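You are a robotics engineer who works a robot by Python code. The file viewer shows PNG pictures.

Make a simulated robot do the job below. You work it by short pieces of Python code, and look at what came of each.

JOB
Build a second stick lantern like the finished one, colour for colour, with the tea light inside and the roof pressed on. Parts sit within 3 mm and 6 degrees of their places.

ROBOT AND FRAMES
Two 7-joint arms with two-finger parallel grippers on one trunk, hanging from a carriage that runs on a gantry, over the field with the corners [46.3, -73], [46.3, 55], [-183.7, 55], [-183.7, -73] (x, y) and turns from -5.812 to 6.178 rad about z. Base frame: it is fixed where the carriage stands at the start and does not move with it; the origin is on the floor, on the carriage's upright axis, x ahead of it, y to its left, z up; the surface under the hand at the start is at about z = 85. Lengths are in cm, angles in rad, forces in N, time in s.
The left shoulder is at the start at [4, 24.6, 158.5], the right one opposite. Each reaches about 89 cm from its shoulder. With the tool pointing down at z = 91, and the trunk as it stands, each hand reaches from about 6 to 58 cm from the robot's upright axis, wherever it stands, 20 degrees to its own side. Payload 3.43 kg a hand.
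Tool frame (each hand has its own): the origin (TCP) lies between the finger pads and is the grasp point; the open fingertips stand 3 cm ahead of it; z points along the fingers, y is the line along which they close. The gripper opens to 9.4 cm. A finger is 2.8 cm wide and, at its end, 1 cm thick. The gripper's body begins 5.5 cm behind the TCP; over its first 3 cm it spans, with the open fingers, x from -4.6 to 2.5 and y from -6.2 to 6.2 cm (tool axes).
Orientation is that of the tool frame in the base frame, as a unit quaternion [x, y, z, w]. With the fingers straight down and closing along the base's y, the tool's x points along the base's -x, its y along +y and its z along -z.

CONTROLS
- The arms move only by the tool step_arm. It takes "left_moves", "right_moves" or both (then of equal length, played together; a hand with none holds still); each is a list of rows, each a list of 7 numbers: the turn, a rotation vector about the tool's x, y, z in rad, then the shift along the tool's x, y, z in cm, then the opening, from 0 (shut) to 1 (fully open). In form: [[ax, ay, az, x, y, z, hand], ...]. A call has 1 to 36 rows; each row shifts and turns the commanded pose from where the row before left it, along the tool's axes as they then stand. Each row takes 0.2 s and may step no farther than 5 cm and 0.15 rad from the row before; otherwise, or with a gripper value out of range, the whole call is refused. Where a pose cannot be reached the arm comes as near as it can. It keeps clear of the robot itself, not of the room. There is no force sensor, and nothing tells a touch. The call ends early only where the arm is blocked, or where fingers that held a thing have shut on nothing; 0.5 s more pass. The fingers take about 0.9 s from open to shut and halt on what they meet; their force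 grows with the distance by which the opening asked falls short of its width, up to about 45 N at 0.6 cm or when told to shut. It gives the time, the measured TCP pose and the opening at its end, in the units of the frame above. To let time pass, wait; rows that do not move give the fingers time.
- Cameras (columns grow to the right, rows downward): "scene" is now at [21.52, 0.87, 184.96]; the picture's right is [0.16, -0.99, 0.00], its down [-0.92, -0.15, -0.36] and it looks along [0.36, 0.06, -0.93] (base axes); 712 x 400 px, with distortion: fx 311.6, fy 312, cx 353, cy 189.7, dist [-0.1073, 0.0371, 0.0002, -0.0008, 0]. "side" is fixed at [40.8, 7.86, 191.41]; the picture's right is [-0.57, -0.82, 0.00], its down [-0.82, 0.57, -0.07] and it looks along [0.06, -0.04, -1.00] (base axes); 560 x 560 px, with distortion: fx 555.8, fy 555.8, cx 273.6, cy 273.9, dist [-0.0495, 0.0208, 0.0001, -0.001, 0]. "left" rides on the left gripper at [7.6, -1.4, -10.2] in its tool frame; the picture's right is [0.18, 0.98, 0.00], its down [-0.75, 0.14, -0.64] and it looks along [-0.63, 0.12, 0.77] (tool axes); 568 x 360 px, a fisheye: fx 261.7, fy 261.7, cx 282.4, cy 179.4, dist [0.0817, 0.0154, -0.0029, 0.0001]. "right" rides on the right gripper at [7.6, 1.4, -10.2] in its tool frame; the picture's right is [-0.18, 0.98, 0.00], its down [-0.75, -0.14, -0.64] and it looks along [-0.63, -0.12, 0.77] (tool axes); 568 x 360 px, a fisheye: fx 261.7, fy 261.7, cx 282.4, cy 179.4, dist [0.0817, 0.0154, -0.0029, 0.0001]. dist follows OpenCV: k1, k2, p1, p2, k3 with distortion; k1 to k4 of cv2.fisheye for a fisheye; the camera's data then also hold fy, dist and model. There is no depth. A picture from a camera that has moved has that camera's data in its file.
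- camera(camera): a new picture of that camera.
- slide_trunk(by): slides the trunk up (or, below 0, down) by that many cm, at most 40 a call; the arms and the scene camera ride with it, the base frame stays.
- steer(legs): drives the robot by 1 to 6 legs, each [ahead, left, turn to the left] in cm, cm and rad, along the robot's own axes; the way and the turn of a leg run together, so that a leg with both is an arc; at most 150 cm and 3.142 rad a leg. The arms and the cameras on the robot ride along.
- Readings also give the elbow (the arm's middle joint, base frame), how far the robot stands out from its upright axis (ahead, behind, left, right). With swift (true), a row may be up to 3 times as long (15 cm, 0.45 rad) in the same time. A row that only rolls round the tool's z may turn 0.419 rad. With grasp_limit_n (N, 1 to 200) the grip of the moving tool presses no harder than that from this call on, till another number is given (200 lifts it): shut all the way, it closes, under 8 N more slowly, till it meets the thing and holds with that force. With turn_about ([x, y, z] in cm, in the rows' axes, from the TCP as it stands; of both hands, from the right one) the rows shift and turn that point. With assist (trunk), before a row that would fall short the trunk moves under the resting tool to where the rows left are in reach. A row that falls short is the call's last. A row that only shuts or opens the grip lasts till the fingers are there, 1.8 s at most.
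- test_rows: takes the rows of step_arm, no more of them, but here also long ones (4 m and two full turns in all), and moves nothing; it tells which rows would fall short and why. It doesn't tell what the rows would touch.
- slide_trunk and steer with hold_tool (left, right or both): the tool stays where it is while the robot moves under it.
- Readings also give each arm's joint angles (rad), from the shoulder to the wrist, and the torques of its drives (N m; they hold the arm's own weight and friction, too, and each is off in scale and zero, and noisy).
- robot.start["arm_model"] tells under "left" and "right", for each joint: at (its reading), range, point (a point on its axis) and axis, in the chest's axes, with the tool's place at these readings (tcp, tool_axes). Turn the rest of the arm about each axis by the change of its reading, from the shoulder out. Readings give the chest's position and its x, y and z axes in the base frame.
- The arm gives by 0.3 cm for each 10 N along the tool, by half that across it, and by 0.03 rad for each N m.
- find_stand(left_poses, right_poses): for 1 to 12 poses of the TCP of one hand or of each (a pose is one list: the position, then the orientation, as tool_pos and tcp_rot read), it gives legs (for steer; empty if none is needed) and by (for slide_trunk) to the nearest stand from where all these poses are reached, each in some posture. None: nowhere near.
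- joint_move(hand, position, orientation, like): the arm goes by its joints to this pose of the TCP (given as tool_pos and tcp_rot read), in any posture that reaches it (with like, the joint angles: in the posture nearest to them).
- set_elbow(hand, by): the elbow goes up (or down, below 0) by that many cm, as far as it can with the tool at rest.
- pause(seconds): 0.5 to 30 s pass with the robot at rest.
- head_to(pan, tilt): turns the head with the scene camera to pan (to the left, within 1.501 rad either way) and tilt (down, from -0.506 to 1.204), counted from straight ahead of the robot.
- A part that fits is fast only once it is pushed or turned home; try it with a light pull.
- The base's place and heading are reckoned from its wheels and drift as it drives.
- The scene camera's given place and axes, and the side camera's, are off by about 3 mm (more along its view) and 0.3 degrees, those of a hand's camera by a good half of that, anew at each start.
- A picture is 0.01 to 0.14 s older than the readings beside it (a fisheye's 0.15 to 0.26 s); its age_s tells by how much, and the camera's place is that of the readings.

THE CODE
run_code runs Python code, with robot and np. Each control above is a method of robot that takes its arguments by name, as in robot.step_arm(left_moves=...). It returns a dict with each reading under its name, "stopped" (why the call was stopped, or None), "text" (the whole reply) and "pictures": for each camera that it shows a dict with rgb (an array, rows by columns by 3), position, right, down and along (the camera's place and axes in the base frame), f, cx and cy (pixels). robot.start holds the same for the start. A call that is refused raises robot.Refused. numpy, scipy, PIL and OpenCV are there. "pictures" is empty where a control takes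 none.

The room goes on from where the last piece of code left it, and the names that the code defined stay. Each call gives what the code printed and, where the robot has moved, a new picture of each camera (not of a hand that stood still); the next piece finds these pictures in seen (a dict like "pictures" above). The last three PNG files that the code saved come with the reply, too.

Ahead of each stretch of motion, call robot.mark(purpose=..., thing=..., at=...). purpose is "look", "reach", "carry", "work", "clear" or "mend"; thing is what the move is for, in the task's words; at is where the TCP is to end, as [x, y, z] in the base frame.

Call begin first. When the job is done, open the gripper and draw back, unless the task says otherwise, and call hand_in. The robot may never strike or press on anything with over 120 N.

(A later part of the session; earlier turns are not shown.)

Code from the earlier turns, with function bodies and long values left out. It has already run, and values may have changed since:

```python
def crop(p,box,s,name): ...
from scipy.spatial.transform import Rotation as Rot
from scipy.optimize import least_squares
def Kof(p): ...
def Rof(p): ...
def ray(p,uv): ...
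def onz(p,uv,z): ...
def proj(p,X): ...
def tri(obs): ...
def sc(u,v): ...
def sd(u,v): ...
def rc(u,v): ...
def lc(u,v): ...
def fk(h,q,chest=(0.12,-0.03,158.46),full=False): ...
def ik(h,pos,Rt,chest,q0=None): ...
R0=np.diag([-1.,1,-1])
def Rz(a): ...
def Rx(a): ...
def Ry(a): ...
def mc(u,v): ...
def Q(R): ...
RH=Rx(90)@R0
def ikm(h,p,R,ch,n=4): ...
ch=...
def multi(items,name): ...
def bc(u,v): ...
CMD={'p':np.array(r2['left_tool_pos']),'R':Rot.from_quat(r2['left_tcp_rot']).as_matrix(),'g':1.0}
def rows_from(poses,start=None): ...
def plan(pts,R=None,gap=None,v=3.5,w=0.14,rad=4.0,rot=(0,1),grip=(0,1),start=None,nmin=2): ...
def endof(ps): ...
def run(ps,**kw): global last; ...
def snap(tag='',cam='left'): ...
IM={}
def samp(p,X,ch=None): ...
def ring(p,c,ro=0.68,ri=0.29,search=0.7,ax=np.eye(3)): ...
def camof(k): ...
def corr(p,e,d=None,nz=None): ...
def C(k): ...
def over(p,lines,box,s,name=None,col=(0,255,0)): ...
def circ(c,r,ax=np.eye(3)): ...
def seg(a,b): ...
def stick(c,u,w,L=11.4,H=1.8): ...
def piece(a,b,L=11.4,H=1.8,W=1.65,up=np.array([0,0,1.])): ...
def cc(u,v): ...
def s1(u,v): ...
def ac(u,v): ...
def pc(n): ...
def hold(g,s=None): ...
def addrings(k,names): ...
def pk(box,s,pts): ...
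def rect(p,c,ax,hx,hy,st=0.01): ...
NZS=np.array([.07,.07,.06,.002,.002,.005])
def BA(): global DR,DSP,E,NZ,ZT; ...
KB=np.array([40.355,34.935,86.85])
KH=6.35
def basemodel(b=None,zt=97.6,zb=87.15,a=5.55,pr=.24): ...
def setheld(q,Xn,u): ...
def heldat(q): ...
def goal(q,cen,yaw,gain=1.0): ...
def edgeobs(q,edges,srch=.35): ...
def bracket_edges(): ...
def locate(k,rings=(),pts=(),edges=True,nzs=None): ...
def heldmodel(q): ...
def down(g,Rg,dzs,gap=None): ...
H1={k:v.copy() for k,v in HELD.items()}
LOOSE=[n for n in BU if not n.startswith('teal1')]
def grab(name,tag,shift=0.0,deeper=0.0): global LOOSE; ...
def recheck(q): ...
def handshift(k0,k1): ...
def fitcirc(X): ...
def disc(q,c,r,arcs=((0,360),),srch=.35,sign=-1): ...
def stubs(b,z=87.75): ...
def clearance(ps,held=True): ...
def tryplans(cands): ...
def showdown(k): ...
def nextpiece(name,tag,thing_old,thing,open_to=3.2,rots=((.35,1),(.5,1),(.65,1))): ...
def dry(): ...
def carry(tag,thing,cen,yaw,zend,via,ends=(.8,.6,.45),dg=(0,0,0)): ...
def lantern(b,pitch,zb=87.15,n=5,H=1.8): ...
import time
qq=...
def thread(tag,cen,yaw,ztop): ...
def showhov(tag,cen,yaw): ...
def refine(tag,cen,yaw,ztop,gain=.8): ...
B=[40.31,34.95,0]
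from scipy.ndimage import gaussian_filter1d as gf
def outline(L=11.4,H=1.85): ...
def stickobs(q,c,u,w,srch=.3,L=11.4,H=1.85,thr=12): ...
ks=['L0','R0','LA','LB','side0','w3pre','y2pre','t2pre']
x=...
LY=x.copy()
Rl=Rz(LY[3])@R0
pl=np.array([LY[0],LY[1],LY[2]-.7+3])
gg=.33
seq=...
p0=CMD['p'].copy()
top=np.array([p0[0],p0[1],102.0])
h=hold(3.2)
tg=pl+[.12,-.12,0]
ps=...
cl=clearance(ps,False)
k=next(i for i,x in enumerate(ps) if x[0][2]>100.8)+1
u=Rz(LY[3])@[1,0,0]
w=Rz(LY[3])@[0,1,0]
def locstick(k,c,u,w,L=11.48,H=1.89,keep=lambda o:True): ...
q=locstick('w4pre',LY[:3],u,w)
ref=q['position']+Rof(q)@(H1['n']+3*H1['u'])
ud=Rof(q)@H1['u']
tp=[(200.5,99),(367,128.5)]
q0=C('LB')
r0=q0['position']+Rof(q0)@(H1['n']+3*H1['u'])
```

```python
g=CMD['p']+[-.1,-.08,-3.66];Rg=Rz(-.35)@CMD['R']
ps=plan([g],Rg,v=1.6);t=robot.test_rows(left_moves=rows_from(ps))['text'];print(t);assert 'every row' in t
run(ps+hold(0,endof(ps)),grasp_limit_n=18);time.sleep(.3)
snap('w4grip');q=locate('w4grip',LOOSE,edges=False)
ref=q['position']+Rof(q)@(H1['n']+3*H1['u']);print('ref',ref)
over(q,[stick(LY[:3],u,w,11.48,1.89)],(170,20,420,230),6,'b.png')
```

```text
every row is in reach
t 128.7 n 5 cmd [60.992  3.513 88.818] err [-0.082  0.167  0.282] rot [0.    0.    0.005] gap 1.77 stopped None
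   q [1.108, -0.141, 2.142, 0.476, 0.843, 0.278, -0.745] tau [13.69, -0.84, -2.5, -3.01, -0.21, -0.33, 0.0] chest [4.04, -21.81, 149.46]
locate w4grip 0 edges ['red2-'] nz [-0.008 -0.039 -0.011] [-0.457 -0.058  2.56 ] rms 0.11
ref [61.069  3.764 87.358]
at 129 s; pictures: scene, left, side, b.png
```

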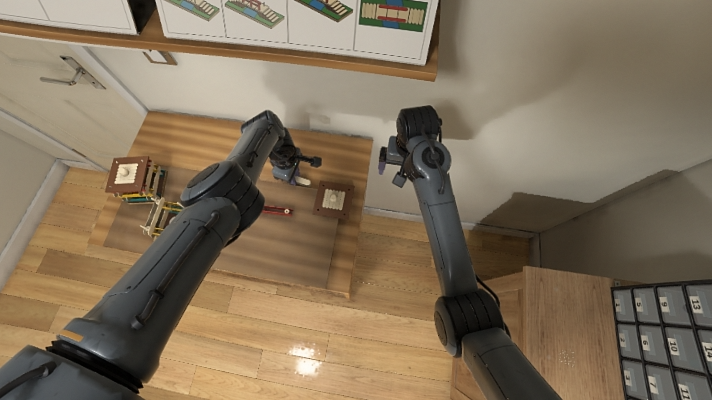

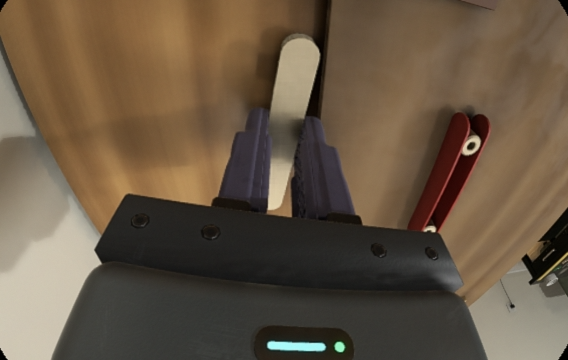

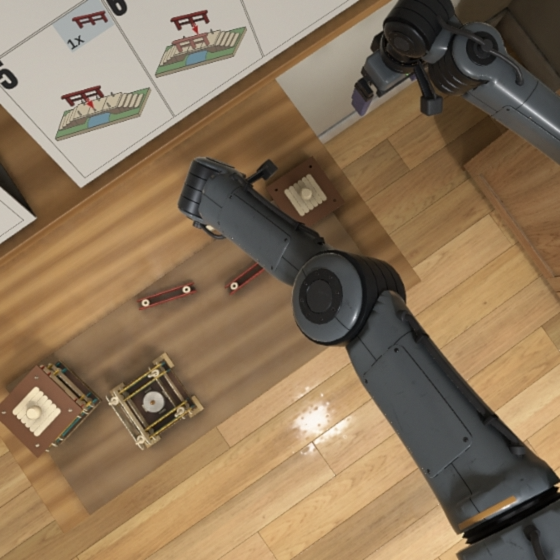

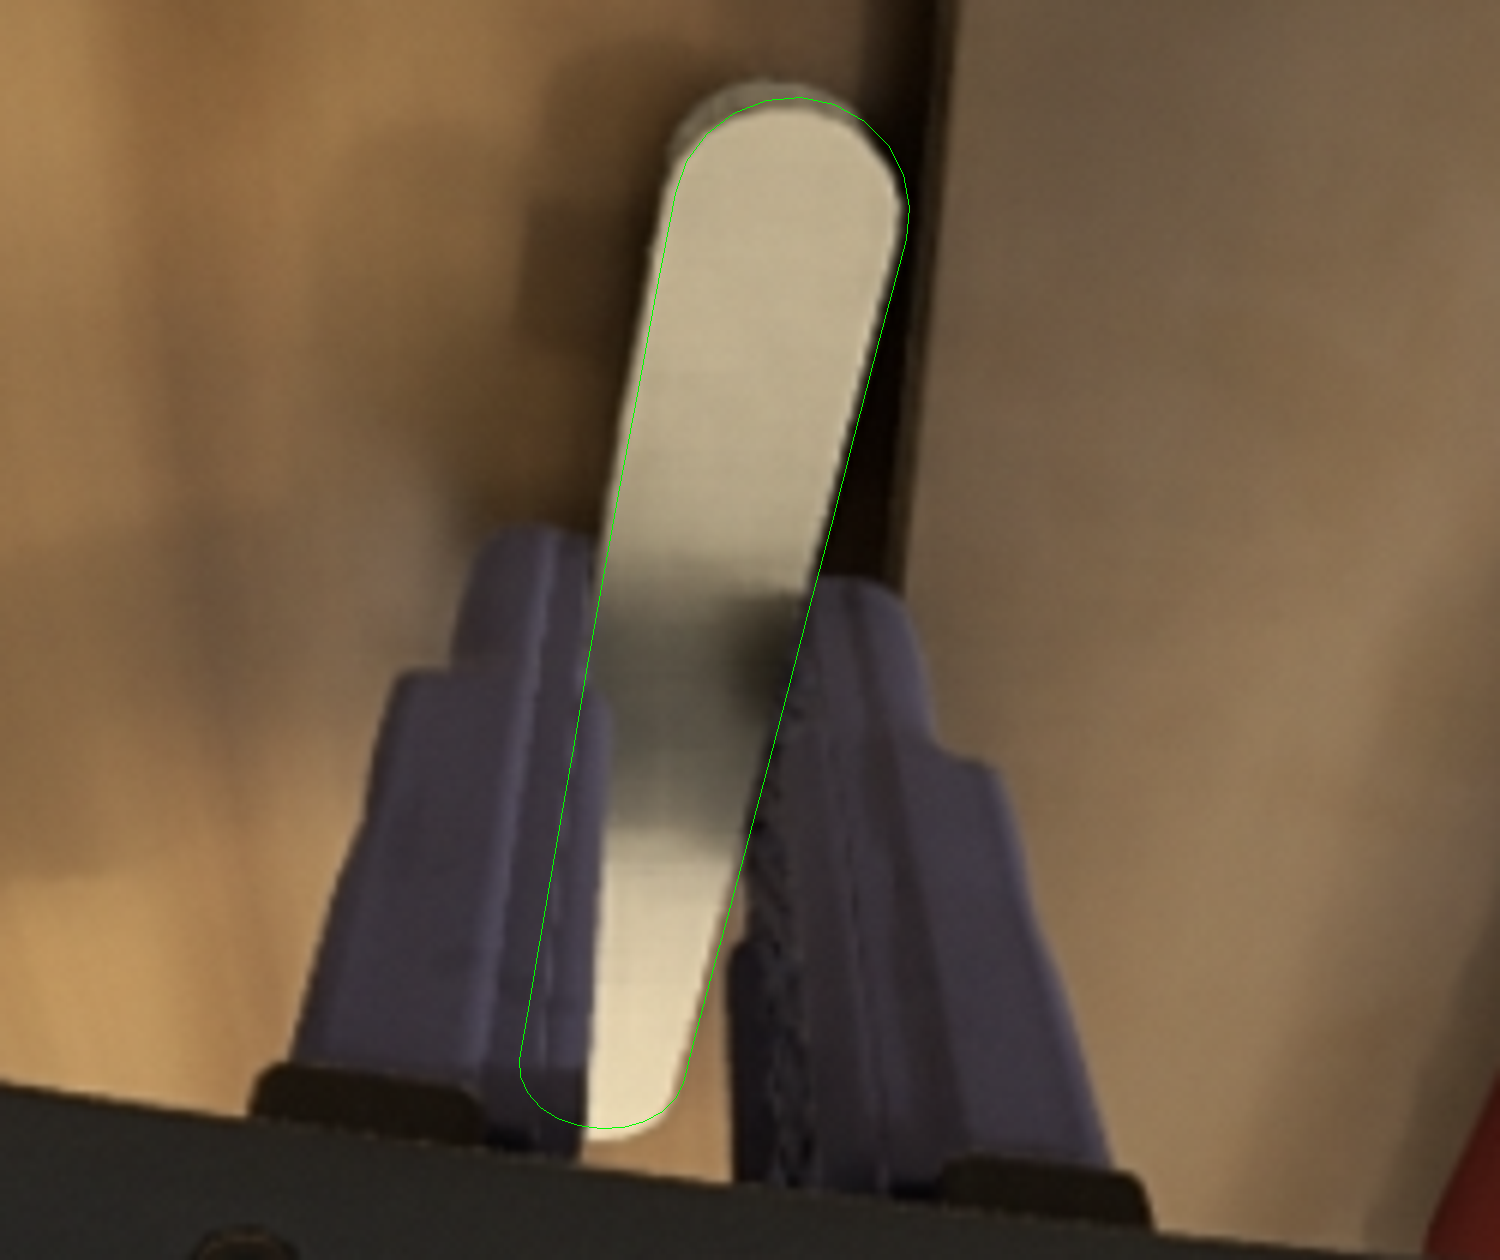

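```python
def fitheld(k,c,Rp,free=(1,1,1,.02,.02,.05),L=11.48,H=1.89):
    """c, Rp: stick face centre and axes (along, across, out of the face) in the camera's frame"""
    q=dict(IM[k]);q.update(position=np.zeros(3),right=np.array([1.,0,0]),down=np.array([0,1.,0]),along=np.array([0,0,1.]))
    x=np.zeros(6)
    for it in range(3):
        R=Rp@Rot.from_rotvec(x[3:]).as_matrix();cc_=c+Rp@x[:3]
        ob=stickobs(q,cc_,R[:,0],R[:,1],.25 if it==0 else .15,L,H,thr=18)
        ob=[o for o in ob if o[2][1]<105 or (o[2][1]>165 and o[2][0]>272.5)]
        uv=np.array([o[2] for o in ob]);d=ray(q,uv)
        def f(x):
            R=Rp@Rot.from_rotvec(x[3:]).as_matrix();cc_=c+Rp@x[:3]
            X=(d*((cc_@R[:,2])/(d@R[:,2]))[:,None]-cc_)@R
            r=(np.hypot(np.maximum(np.abs(X[:,0])-(L-H)/2,0),X[:,1])-H/2)/.03
            return np.r_[np.sign(r)*np.sqrt(2*np.log1p(r*r/2)),x/np.array(free)]
        s=least_squares(f,x,x_scale=free);x=s.x
    print(k,len(ob),'moved',x[:3],np.degrees(x[3:]),np.median(np.abs(s.fun))*.03)
    return c+Rp@x[:3],Rp@Rot.from_rotvec(x[3:]).as_matrix()
q=C('w4grip');Rc_=Rof(q)
SC,SR=fitheld('w4grip',Rc_.T@(LY[:3]-q['position']),Rc_.T@Rz(LY[3]),free=(1,1,.1,.004,.004,.05))
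print('face centre from finger ref',SR.T@(SC-H1['n']-3*H1['u']),'axis',SR.T@H1['u'])
fc=q['position']+Rc_@SC;print('face in cmd tool',CMD['R'].T@(fc-CMD['p']),'in read tool',CMD['R'].T@(fc-last['left_tool_pos']))
Rh=RH@Rz(180);print(Rh)
ph=np.array([40.45,30.95-.83-2.4-.15,99.5]);p0=CMD['p'].copy()
def handpts(p,R):
    L=[(x,y,z) for x in(-4.6,2.5) for y in(-5,5) for z in(-5.5,-12)]+[(9,y,z) for y in(-3,0) for z in(-9,-12)]+[(x,y,z) for x in(-5,5) for y in(-5,5) for z in(-14,-24)]+[(x,y,4.1) for x in(-5.8,5.8) for y in(-1,1)]
    return p+np.array(L)@R.T
cands=[plan([p0+[0,0,8],(50,14,101.5),ph+[0,-6,.6],ph+[0,-2.5,.2]],Rh,rad=[4,5,3],rot=r,w=.12) for r in((.08,.93),(.2,.93))]
ps=tryplans(cands)
qq=np.array(last['left_joint angles']);ch=np.array(last['chest position'])
for p,R,g in ps:
    qq,e=ik('left',p,R,ch,qq);X=handpts(p,R);print(p,R[:,2],'minz',X[:,2].min().round(1),'y',X[:,1].min().round(1),X[:,1].max().round(1),qq,round(e,1))
seq=ps+[(ph,Rh,0),(ph-[0,0,3],Rh,0),(ph-[0,0,5.9],Rh,0),(ph-[0,4,5.9],Rh,.3)]
print(len(seq),robot.test_rows(left_moves=rows_from(seq))['text'])
```

```text
w4grip 33 moved [ 0.072 -0.103  0.153] [ 0.004 -0.122 -0.176] 0.003076576767358105
face centre from finger ref [ 0.005 -0.015 -0.526] axis [ 1.     0.003 -0.002]
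face in cmd tool [-0.267 -0.049  1.987] in read tool [-0.116 -0.158  2.269]
[[ 1.  0.  0.]
 [ 0. -0.  1.]
 [ 0. -1. -0.]]
24 left hand would fall short: row 6, 7, 8, 9, 10, 11, 12, 13, 14, 15, 16, 17, 18, 19 (row 6: joint 2, 3 at its end (1 is at the shoulder); short by 0.8 cm and 0.052 rad; another posture of the arm reaches the last pose; with assist the robot looks for a place from which the rows are in reach)
27 left hand would fall short: row 9, 10, 11, 12, 13, 14, 15, 16, 17, 18, 19, 20, 21, 22, 23, 24 (row 9: joint 2, 3 at its end (1 is at the shoulder); short by 0.5 cm and 0.035 rad; another posture of the arm reaches the last pose; with assist the robot looks for a place from which the rows are in reach)
Traceback (most recent call last):
  File "code55", line 29, in <module>
    ps=tryplans(cands)
  File "code34", line 20, in tryplans
    raise RuntimeError('no plan')
RuntimeError: no plan
at 129 s; pictures: scene, side
```

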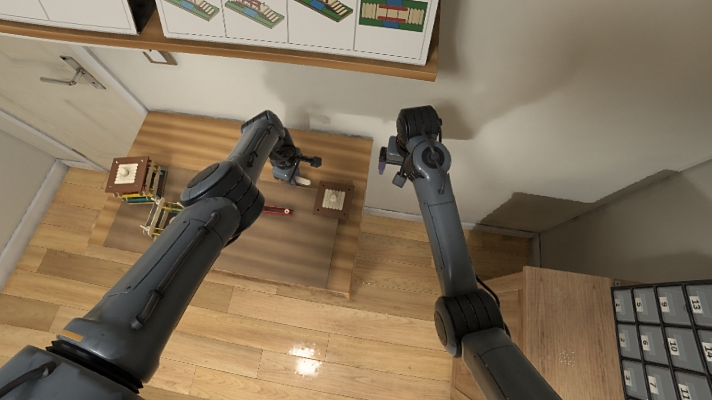

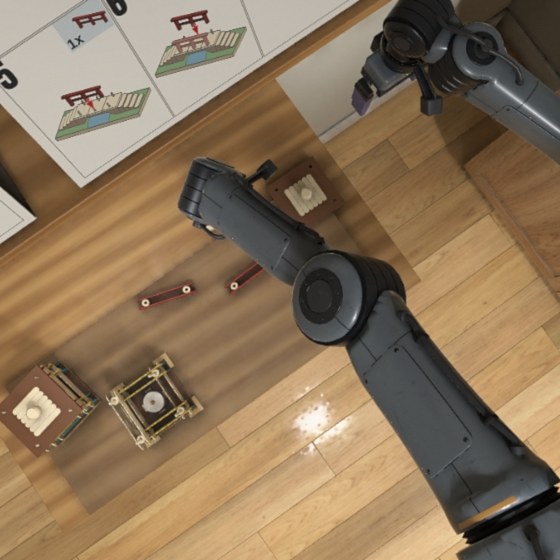

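```python
q0=np.array(last['left_joint angles']);ch=np.array(last['chest position'])
for p in (ph,ph-[0,0,5.8],ph-[0,2.5,5.8]):
    sols=[]
    for j3 in (0.3,.8,1.3,1.8,2.3,2.5):
        qq,e=ik('left',p,Rh,ch,[.8,-.3,j3,1.0,.3,1.2,1.0]);print(p,qq,round(e,2),fk('left',qq,ch,True)[2][3])
for name,pts,r in (('a',[p0+[0,0,5],(54,18,99),ph+[2,-2,1],ph+[0,0,.2]],(.08,.97)),('b',[p0+[0,0,4.5],ph+[0,0,1.5]],(.08,1)),('c',[p0+[0,0,4.5],(55,24,99),ph+[0,0,1.5]],(.08,1)),('d',[p0+[0,0,4.5],(55,24,99),ph+[0,0,1.5]],(.3,1))):
    ps=plan(pts,Rh,rad=[3,5,3],rot=r,w=.13)
    print(name,len(ps),robot.test_rows(left_moves=rows_from(ps+[(ph-[0,0,5.8],Rh,0),(ph-[0,2.5,5.8],Rh,0)]))['text'])
```

```text
[40.45 27.57 99.5 ] [ 0.258 -0.351  0.707  1.102  1.073  0.622  1.749] 0.0 [ 18.643  -6.95  118.639]
[40.45 27.57 99.5 ] [ 0.258 -0.351  0.707  1.102  1.073  0.622  1.749] 0.0 [ 18.643  -6.95  118.639]
[40.45 27.57 99.5 ] [ 0.258 -0.351  0.707  1.102  1.073  0.622  1.749] 0.0 [ 18.643  -6.95  118.639]
[40.45 27.57 99.5 ] [ 0.258 -0.351  0.707  1.102  1.073  0.622  1.749] 0.0 [ 18.644  -6.95  118.639]
[40.45 27.57 99.5 ] [ 0.258 -0.351  0.707  1.102  1.073  0.622  1.749] 0.0 [ 18.644  -6.95  118.639]
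[40.45 27.57 99.5 ] [ 0.258 -0.351  0.707  1.102  1.073  0.622  1.749] 0.0 [ 18.644  -6.95  118.639]
[40.45 27.57 93.7 ] [ 0.438 -0.351  1.199  0.878  0.646  0.967  1.555] 0.0 [ 22.987  -6.119 120.228]
[40.45 27.57 93.7 ] [ 0.438 -0.351  1.199  0.878  0.646  0.967  1.554] 0.0 [ 22.988  -6.119 120.228]
[40.45 27.57 93.7 ] [ 0.438 -0.351  1.199  0.878  0.646  0.967  1.554] 0.0 [ 22.988  -6.119 120.229]
[40.45 27.57 93.7 ] [ 0.438 -0.351  1.199  0.878  0.646  0.967  1.554] 0.0 [ 22.988  -6.119 120.229]
[40.45 27.57 93.7 ] [ 0.438 -0.351  1.199  0.878  0.645  0.967  1.554] 0.0 [ 22.989  -6.119 120.229]
[40.45 27.57 93.7 ] [ 0.615 -0.351  1.943  0.878 -0.646  0.967  0.534] 0.0 [ 26.046  -6.116 122.005]
[40.45 25.07 93.7 ] [ 0.431 -0.351  1.101  0.812  0.854  0.972  1.726] 0.0 [ 23.01   -6.236 120.276]
[40.45 25.07 93.7 ] [ 0.431 -0.351  1.101  0.812  0.854  0.972  1.726] 0.0 [ 23.01   -6.236 120.276]
[40.45 25.07 93.7 ] [ 0.431 -0.351  1.101  0.812  0.854  0.972  1.726] 0.0 [ 23.01   -6.236 120.276]
[40.45 25.07 93.7 ] [ 0.431 -0.351  1.101  0.812  0.854  0.972  1.726] 0.0 [ 23.01   -6.236 120.276]
[40.45 25.07 93.7 ] [ 0.431 -0.351  1.101  0.812  0.854  0.972  1.725] 0.0 [ 23.011  -6.236 120.276]
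[40.45 25.07 93.7 ] [ 0.622 -0.351  2.041  0.812 -0.854  0.972  0.363] 0.0 [ 25.993  -6.233 122.009]
a 21 left hand would fall short: row 7, 8, 9, 10, 11, 12, 13, 14, 15, 16, 17, 18, 19, 20, 21, 22, 23 (row 7: joint 2, 3 at its end (1 is at the shoulder); short by 1.0 cm and 0.07 rad; another posture of the arm reaches the last pose; with assist the robot looks for a place from which the rows are in reach)
b 20 left hand would fall short: row 6, 7, 8, 9, 10, 11, 12, 13, 14, 15, 16, 17, 18, 19, 20, 21, 22 (row 6: joint 2, 3 at its end (1 is at the shoulder); short by 0.6 cm and 0.035 rad; another posture of the arm reaches the last pose; with assist the robot looks for a place from which the rows are in reach)
c 20 every row is in reach
d 26 every row is in reach
at 129 s; pictures: scene, side
```

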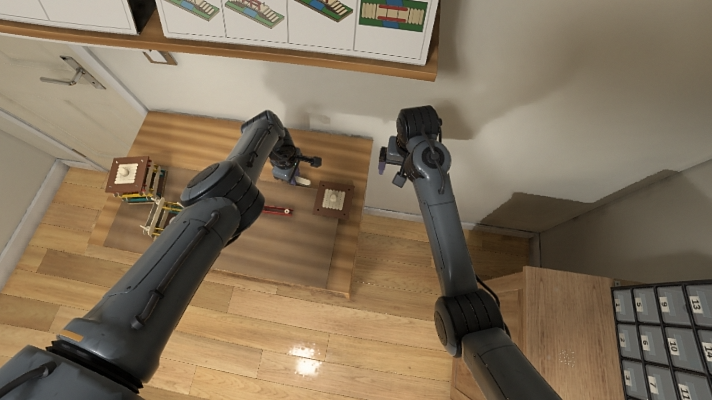

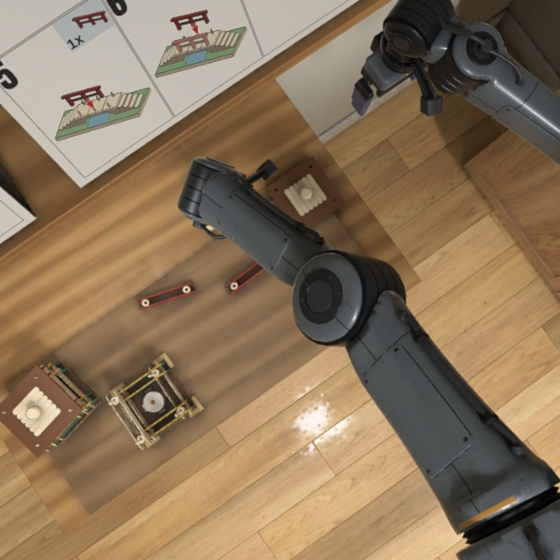

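```python
def clear2(ps):
    out=[]
    L=[(x,s*y,z) for x in(-1.4,0,1.4) for y in(.9,2.1) for s in(1,-1) for z in(3,1,-1,-3)]+[(x,y,z) for x in np.linspace(-5.9,5.7,24) for y in(-.95,.95) for z in(2.3,3.1,4)]
    for p,R,g in ps:
        X=p+np.array(L)@R.T
        out.append(min(np.hypot(np.maximum(np.hypot(X[:,0]-B[0]-sx,X[:,1]-B[1]-sy)-.25,0),np.maximum(X[:,2]-97.65,0)).min() for sx in(4,-4) for sy in(4,-4)))
    return np.round(out,1)
ps=plan([p0+[0,0,4.5],(55,24,100),ph+[0,0,1.6]],Rh,rad=[3,5,3],rot=(.08,1),w=.13)
print(clear2(ps));print([handpts(p,R)[:,2].min().round(1).item() for p,R,g in ps])
t=robot.test_rows(left_moves=rows_from(ps+[(ph-[0,0,5.8],Rh,0),(ph-[0,2.5,5.8],Rh,0)]))['text'];t2=robot.test_rows(left_moves=rows_from(ps))['text'];print(t,t2)
assert 'every row' in t and 'every row' in t2 and clear2(ps).min()>1.2
robot.mark(purpose="carry",thing="pale wall piece lying on its side",at=[40.5,27.7,93.7])
run(ps);time.sleep(.4);snap('w4hov');print(last['left_elbow'])
SC2,SR2=fitheld('w4hov',SC,SR,free=(.3,.3,.1,.02,.02,.05))
ps_=snap('side_w4','side');crop(ps_,(100,335,220,455),9,'b.png')
q=C('w4hov');over(q,basemodel(),(120,0,480,235),4,'a.png')
```

```text
[27.  26.8 25.5 23.3 21.2 19.  16.9 14.9 12.9 11.   9.2  7.3  5.2  3.2  2.2  1.8  1.7  1.3  2.1  2.5]
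[85.6, 87.5, 88.9, 89.4, 89.7, 90.1, 90.6, 91.2, 91.9, 92.7, 93.5, 94.4, 95.2, 96.0, 96.7, 96.6, 96.3, 96.2, 96.1, 96.1]
every row is in reach every row is in reach
t 134.0 n 20 cmd [ 40.45  27.57 101.1 ] err [0.07 0.2  0.12] rot [ 0.004 -0.003  0.   ] gap 1.76 stopped None
   q [0.974, -0.337, 2.539, 1.175, -1.136, 0.538, 0.218] tau [9.18, -0.9, -3.76, 0.54, -2.55, 0.37, 0.0] chest [4.04, -21.82, 149.43]
[33.45, -6.69, 128.52]
w4hov 12 moved [-0.027  0.166  0.002] [ 0.002 -0.215  2.785] 0.010891700538770466
at 134 s; pictures: scene, left, side, b.png, a.png
```

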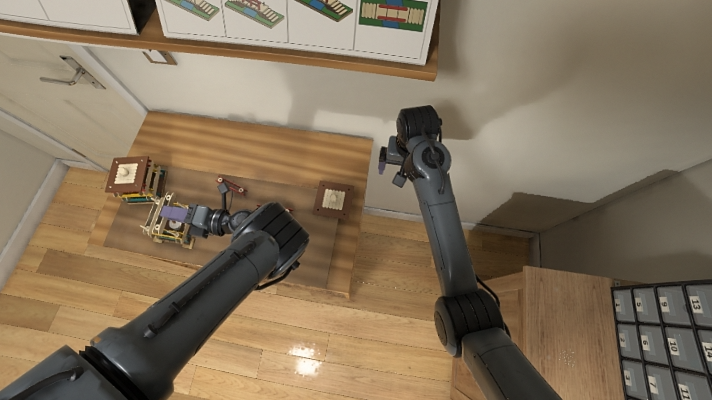

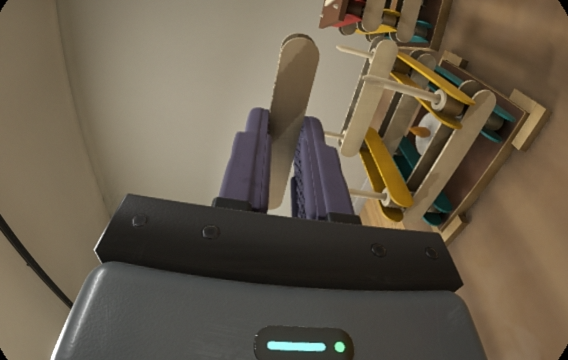

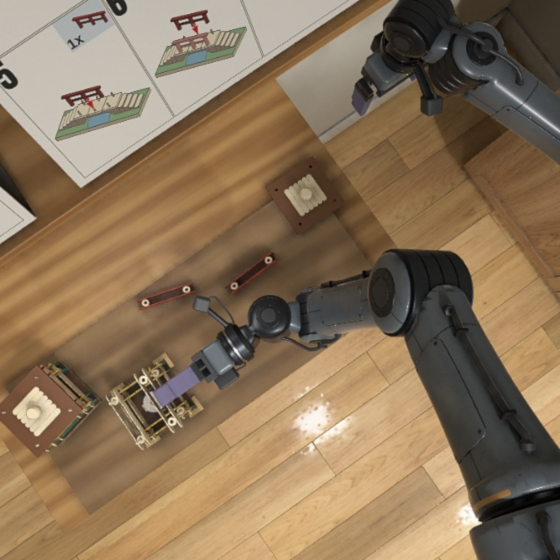

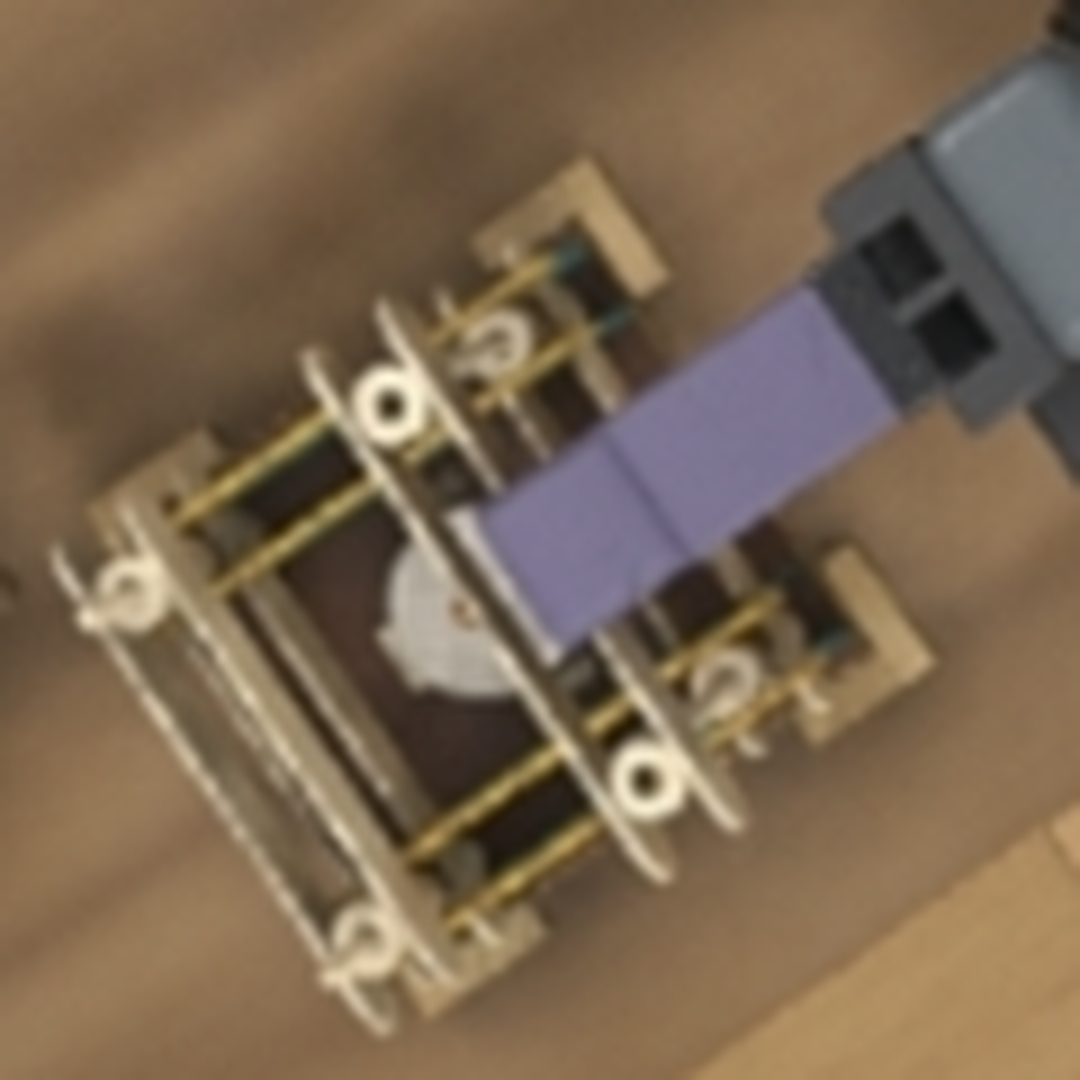

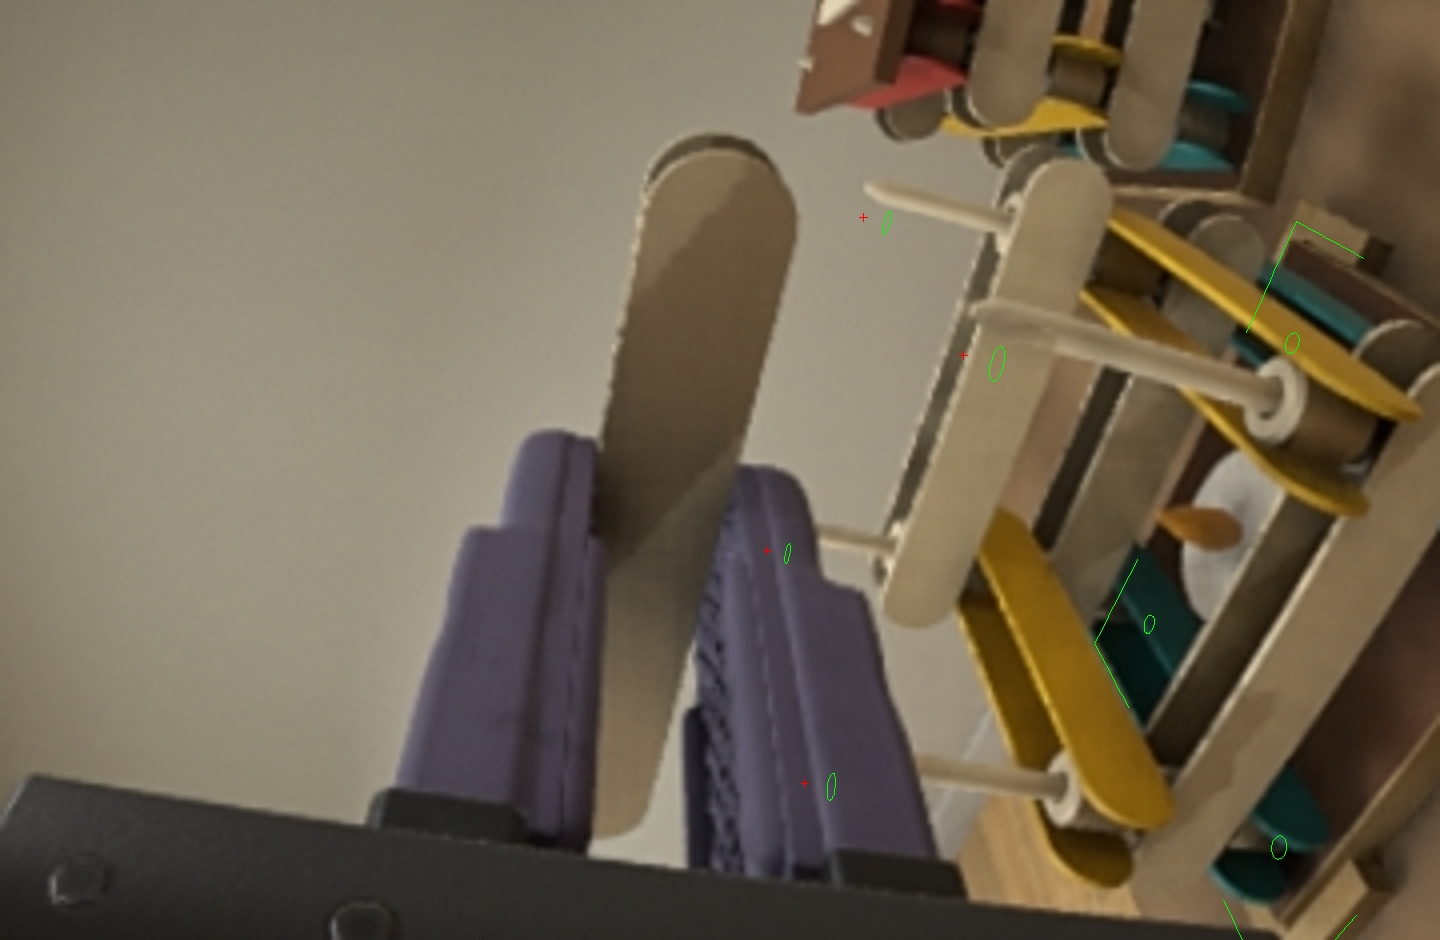

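```python
B=[40.31,34.96,0]
pp=pk((120,0),4,[(868,187),(975,311),(1276,402),(1068,789),(1305,203)])
PX=[(44.31,38.96,97.65),(44.31,30.96,97.65),(44.31,30.96,92.8),(36.31,30.96,92.8),KB+[KH,KH,0]]
q=locate('w4hov',pts=list(zip(PX,pp)),edges=False,nzs=np.array([.5,.3,.2,.006,.006,.006])*10)
def resect(k,pts,nzs=np.array([.3,.2,.15,.005,.005,.005]),x0=None,edges=False):
    nz=np.zeros(6);eo=[]
    for it in range(3 if edges else 1):
        def f(x):
            q=corr(IM[k],E['left'],None,x);r=[(proj(q,X)-uv)/.5 for X,uv in pts];e=[]
            for X,nr,ta,uv in eo:
                a,b=proj(q,[X,X+.1*ta]);t=(b-a)/np.linalg.norm(b-a);e.append((t[0]*(uv-a)[1]-t[1]*(uv-a)[0])/1.)
            e=np.array(e);return np.concatenate(r+[np.sign(e)*np.sqrt(2*np.log1p(e*e/2)),x/nzs])
        s=least_squares(f,nz,x_scale=nzs);nz=s.x
        if edges: eo=edgeobs(corr(IM[k],E['left'],None,nz),bracket_edges(),.25)
    NZ[k]=nz;print('resect',nz[:3],nz[3:]*1000,s.fun[:2*len(pts)]*.5,len(eo));return C(k)
q=resect('w4hov',list(zip(PX,pp)),edges=True)
def heldH(q):
    R=Rof(q)@SR;c=q['position']+Rof(q)@SC-.83*R[:,2];return c,R
c,R=heldH(q);print('hand cam: centre',c,'axes',R)
qs=C('side_w4')
for s_ in(4,-4):
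    print(ring(qs,[c[0]+s_,c[1],c[2]+.93],search=.6))
over(q,basemodel()+lantern(B,1.87,n=3)+[(stick(c+.83*R[:,2],R[:,0],R[:,1],11.48,1.89),(0,255,255)),(stick(c-.83*R[:,2],R[:,0],R[:,1],11.48,1.89),(0,255,255))],(255,15,560,240),5.5,'a.png')
over(qs,basemodel(),(100,335,220,455),9,'b.png')
```

```text
locate w4hov 0 edges [] nz [-0.806  0.154  0.036] [ -3.119 -10.467  -6.001] rms 1.18
resect [-0.567 -0.194  0.215] [-4.632 -1.79  -0.645] [ 0.882  0.62   0.938  0.836 -1.383 -0.775 -1.888 -0.266 -0.482 -0.794] 29
hand cam: centre [ 40.032  30.903 101.395] axes [[-1.    -0.    -0.001]
 [ 0.001 -0.003 -1.   ]
 [-0.    -1.     0.003]]
(array([ 44.215,  30.851, 102.325]), array([142.953, 379.571]), array([0.654, 0.248, 0.177]), 0.8195552825927734)
(array([ 36.218,  30.844, 102.325]), array([171.414, 421.289]), array([0.652, 0.266, 0.152]), 0.808080792427063)
at 134 s; pictures: a.png, b.png
```

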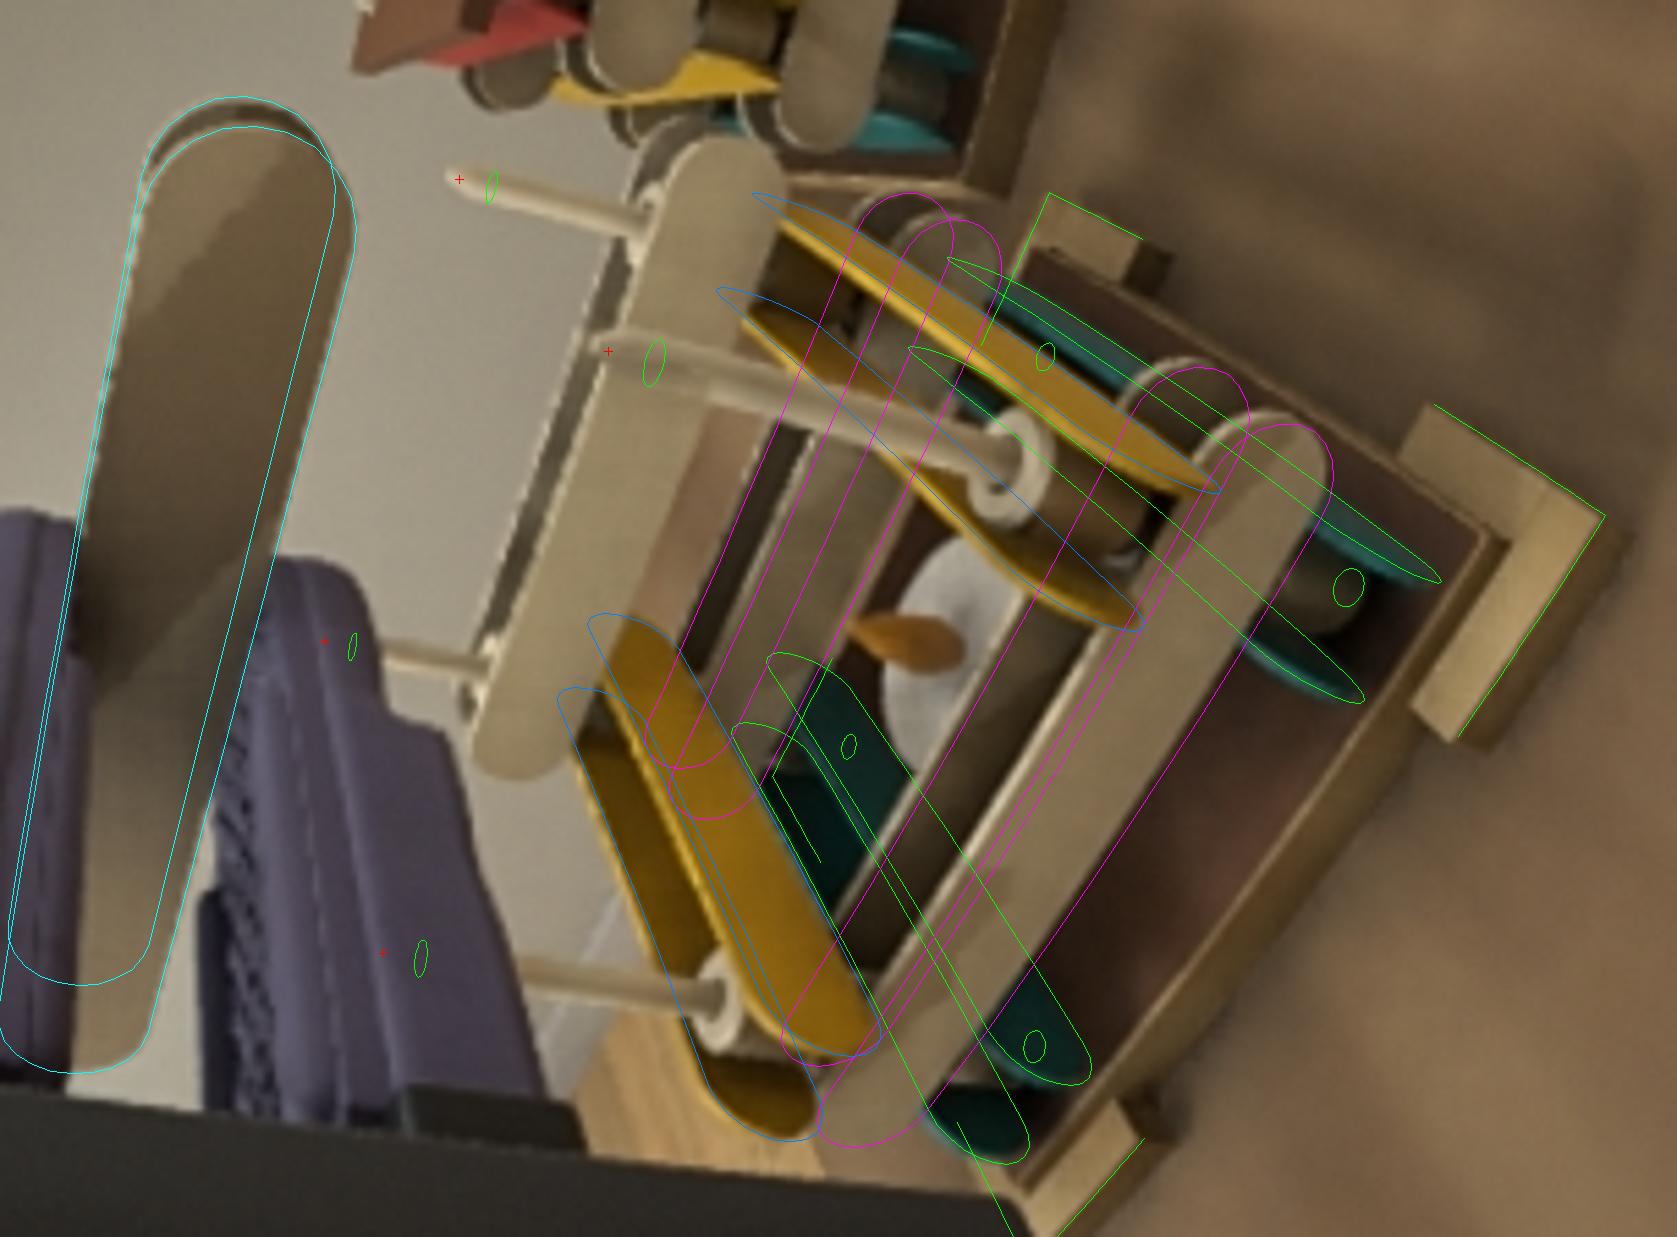

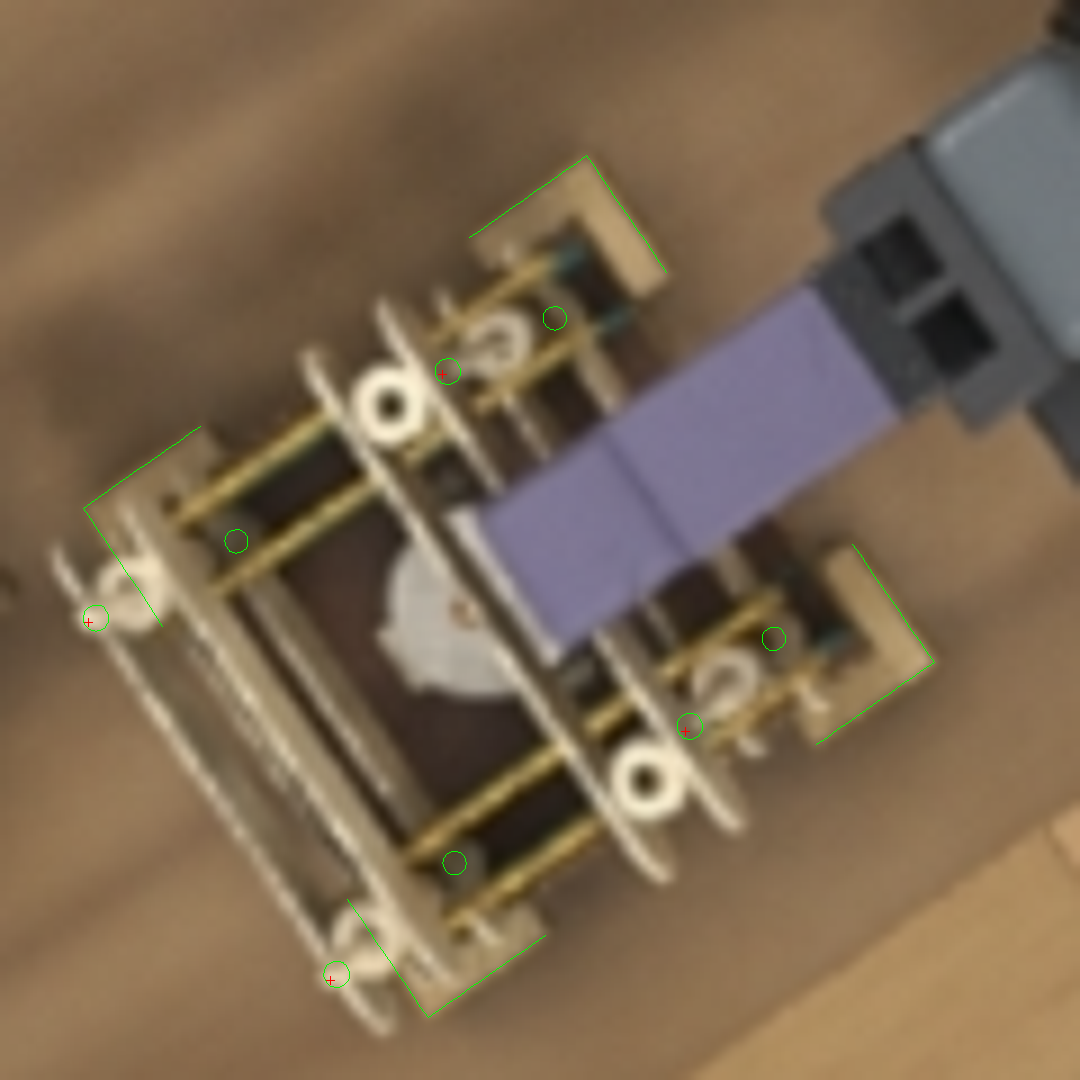

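```python
g=CMD['p']+[.2,.07,-2.15]
t=robot.test_rows(left_moves=rows_from(plan([g],v=1.2)+down(g,Rh,[1,2,3,4,5,5.4])+[(g-[0,2,5.4],Rh,.3)]))['text'];print(t);assert 'every row' in t
run(plan([g],v=1.2));time.sleep(.4);snap('w4hov2');snap('side_w4b','side')
NZ['w4hov2']=NZ['w4hov'];q=C('w4hov2');c,R=heldH(q);print(c)
qs=C('side_w4b')
for s_ in(4,-4): print(ring(qs,[c[0]+s_,c[1],c[2]+.8],search=.6))
B=[40.36,34.96,0.3]
over(q,basemodel()+[(circ(c+s*4*R[:,0]+[0,0,-.93],.29),(0,255,255)) for s in(1,-1)],(255,15,560,240),5.5,'a.png')
over(qs,basemodel(),(110,345,210,445),11,'b.png')
```

```text
every row is in reach
t 134.8 n 3 cmd [40.65 27.64 98.95] err [0.03 0.2  0.35] rot [ 0.004 -0.003  0.   ] gap 1.76 stopped None
   q [0.888, -0.312, 2.482, 1.044, -1.141, 0.593, 0.182] tau [9.49, -0.25, -3.64, 0.91, -2.45, 0.12, 0.1] chest [4.03, -21.82, 149.43]
[40.075 31.01  99.525]
(array([ 44.411,  30.936, 100.325]), array([144.714, 377.435]), array([0.656, 0.252, 0.168]), 0.8297680616378784)
(array([ 36.421,  30.917, 100.325]), array([172.588, 418.141]), array([0.69 , 0.248, 0.195]), 0.8187570571899414)
at 135 s; pictures: scene, left, side, a.png, b.png
```

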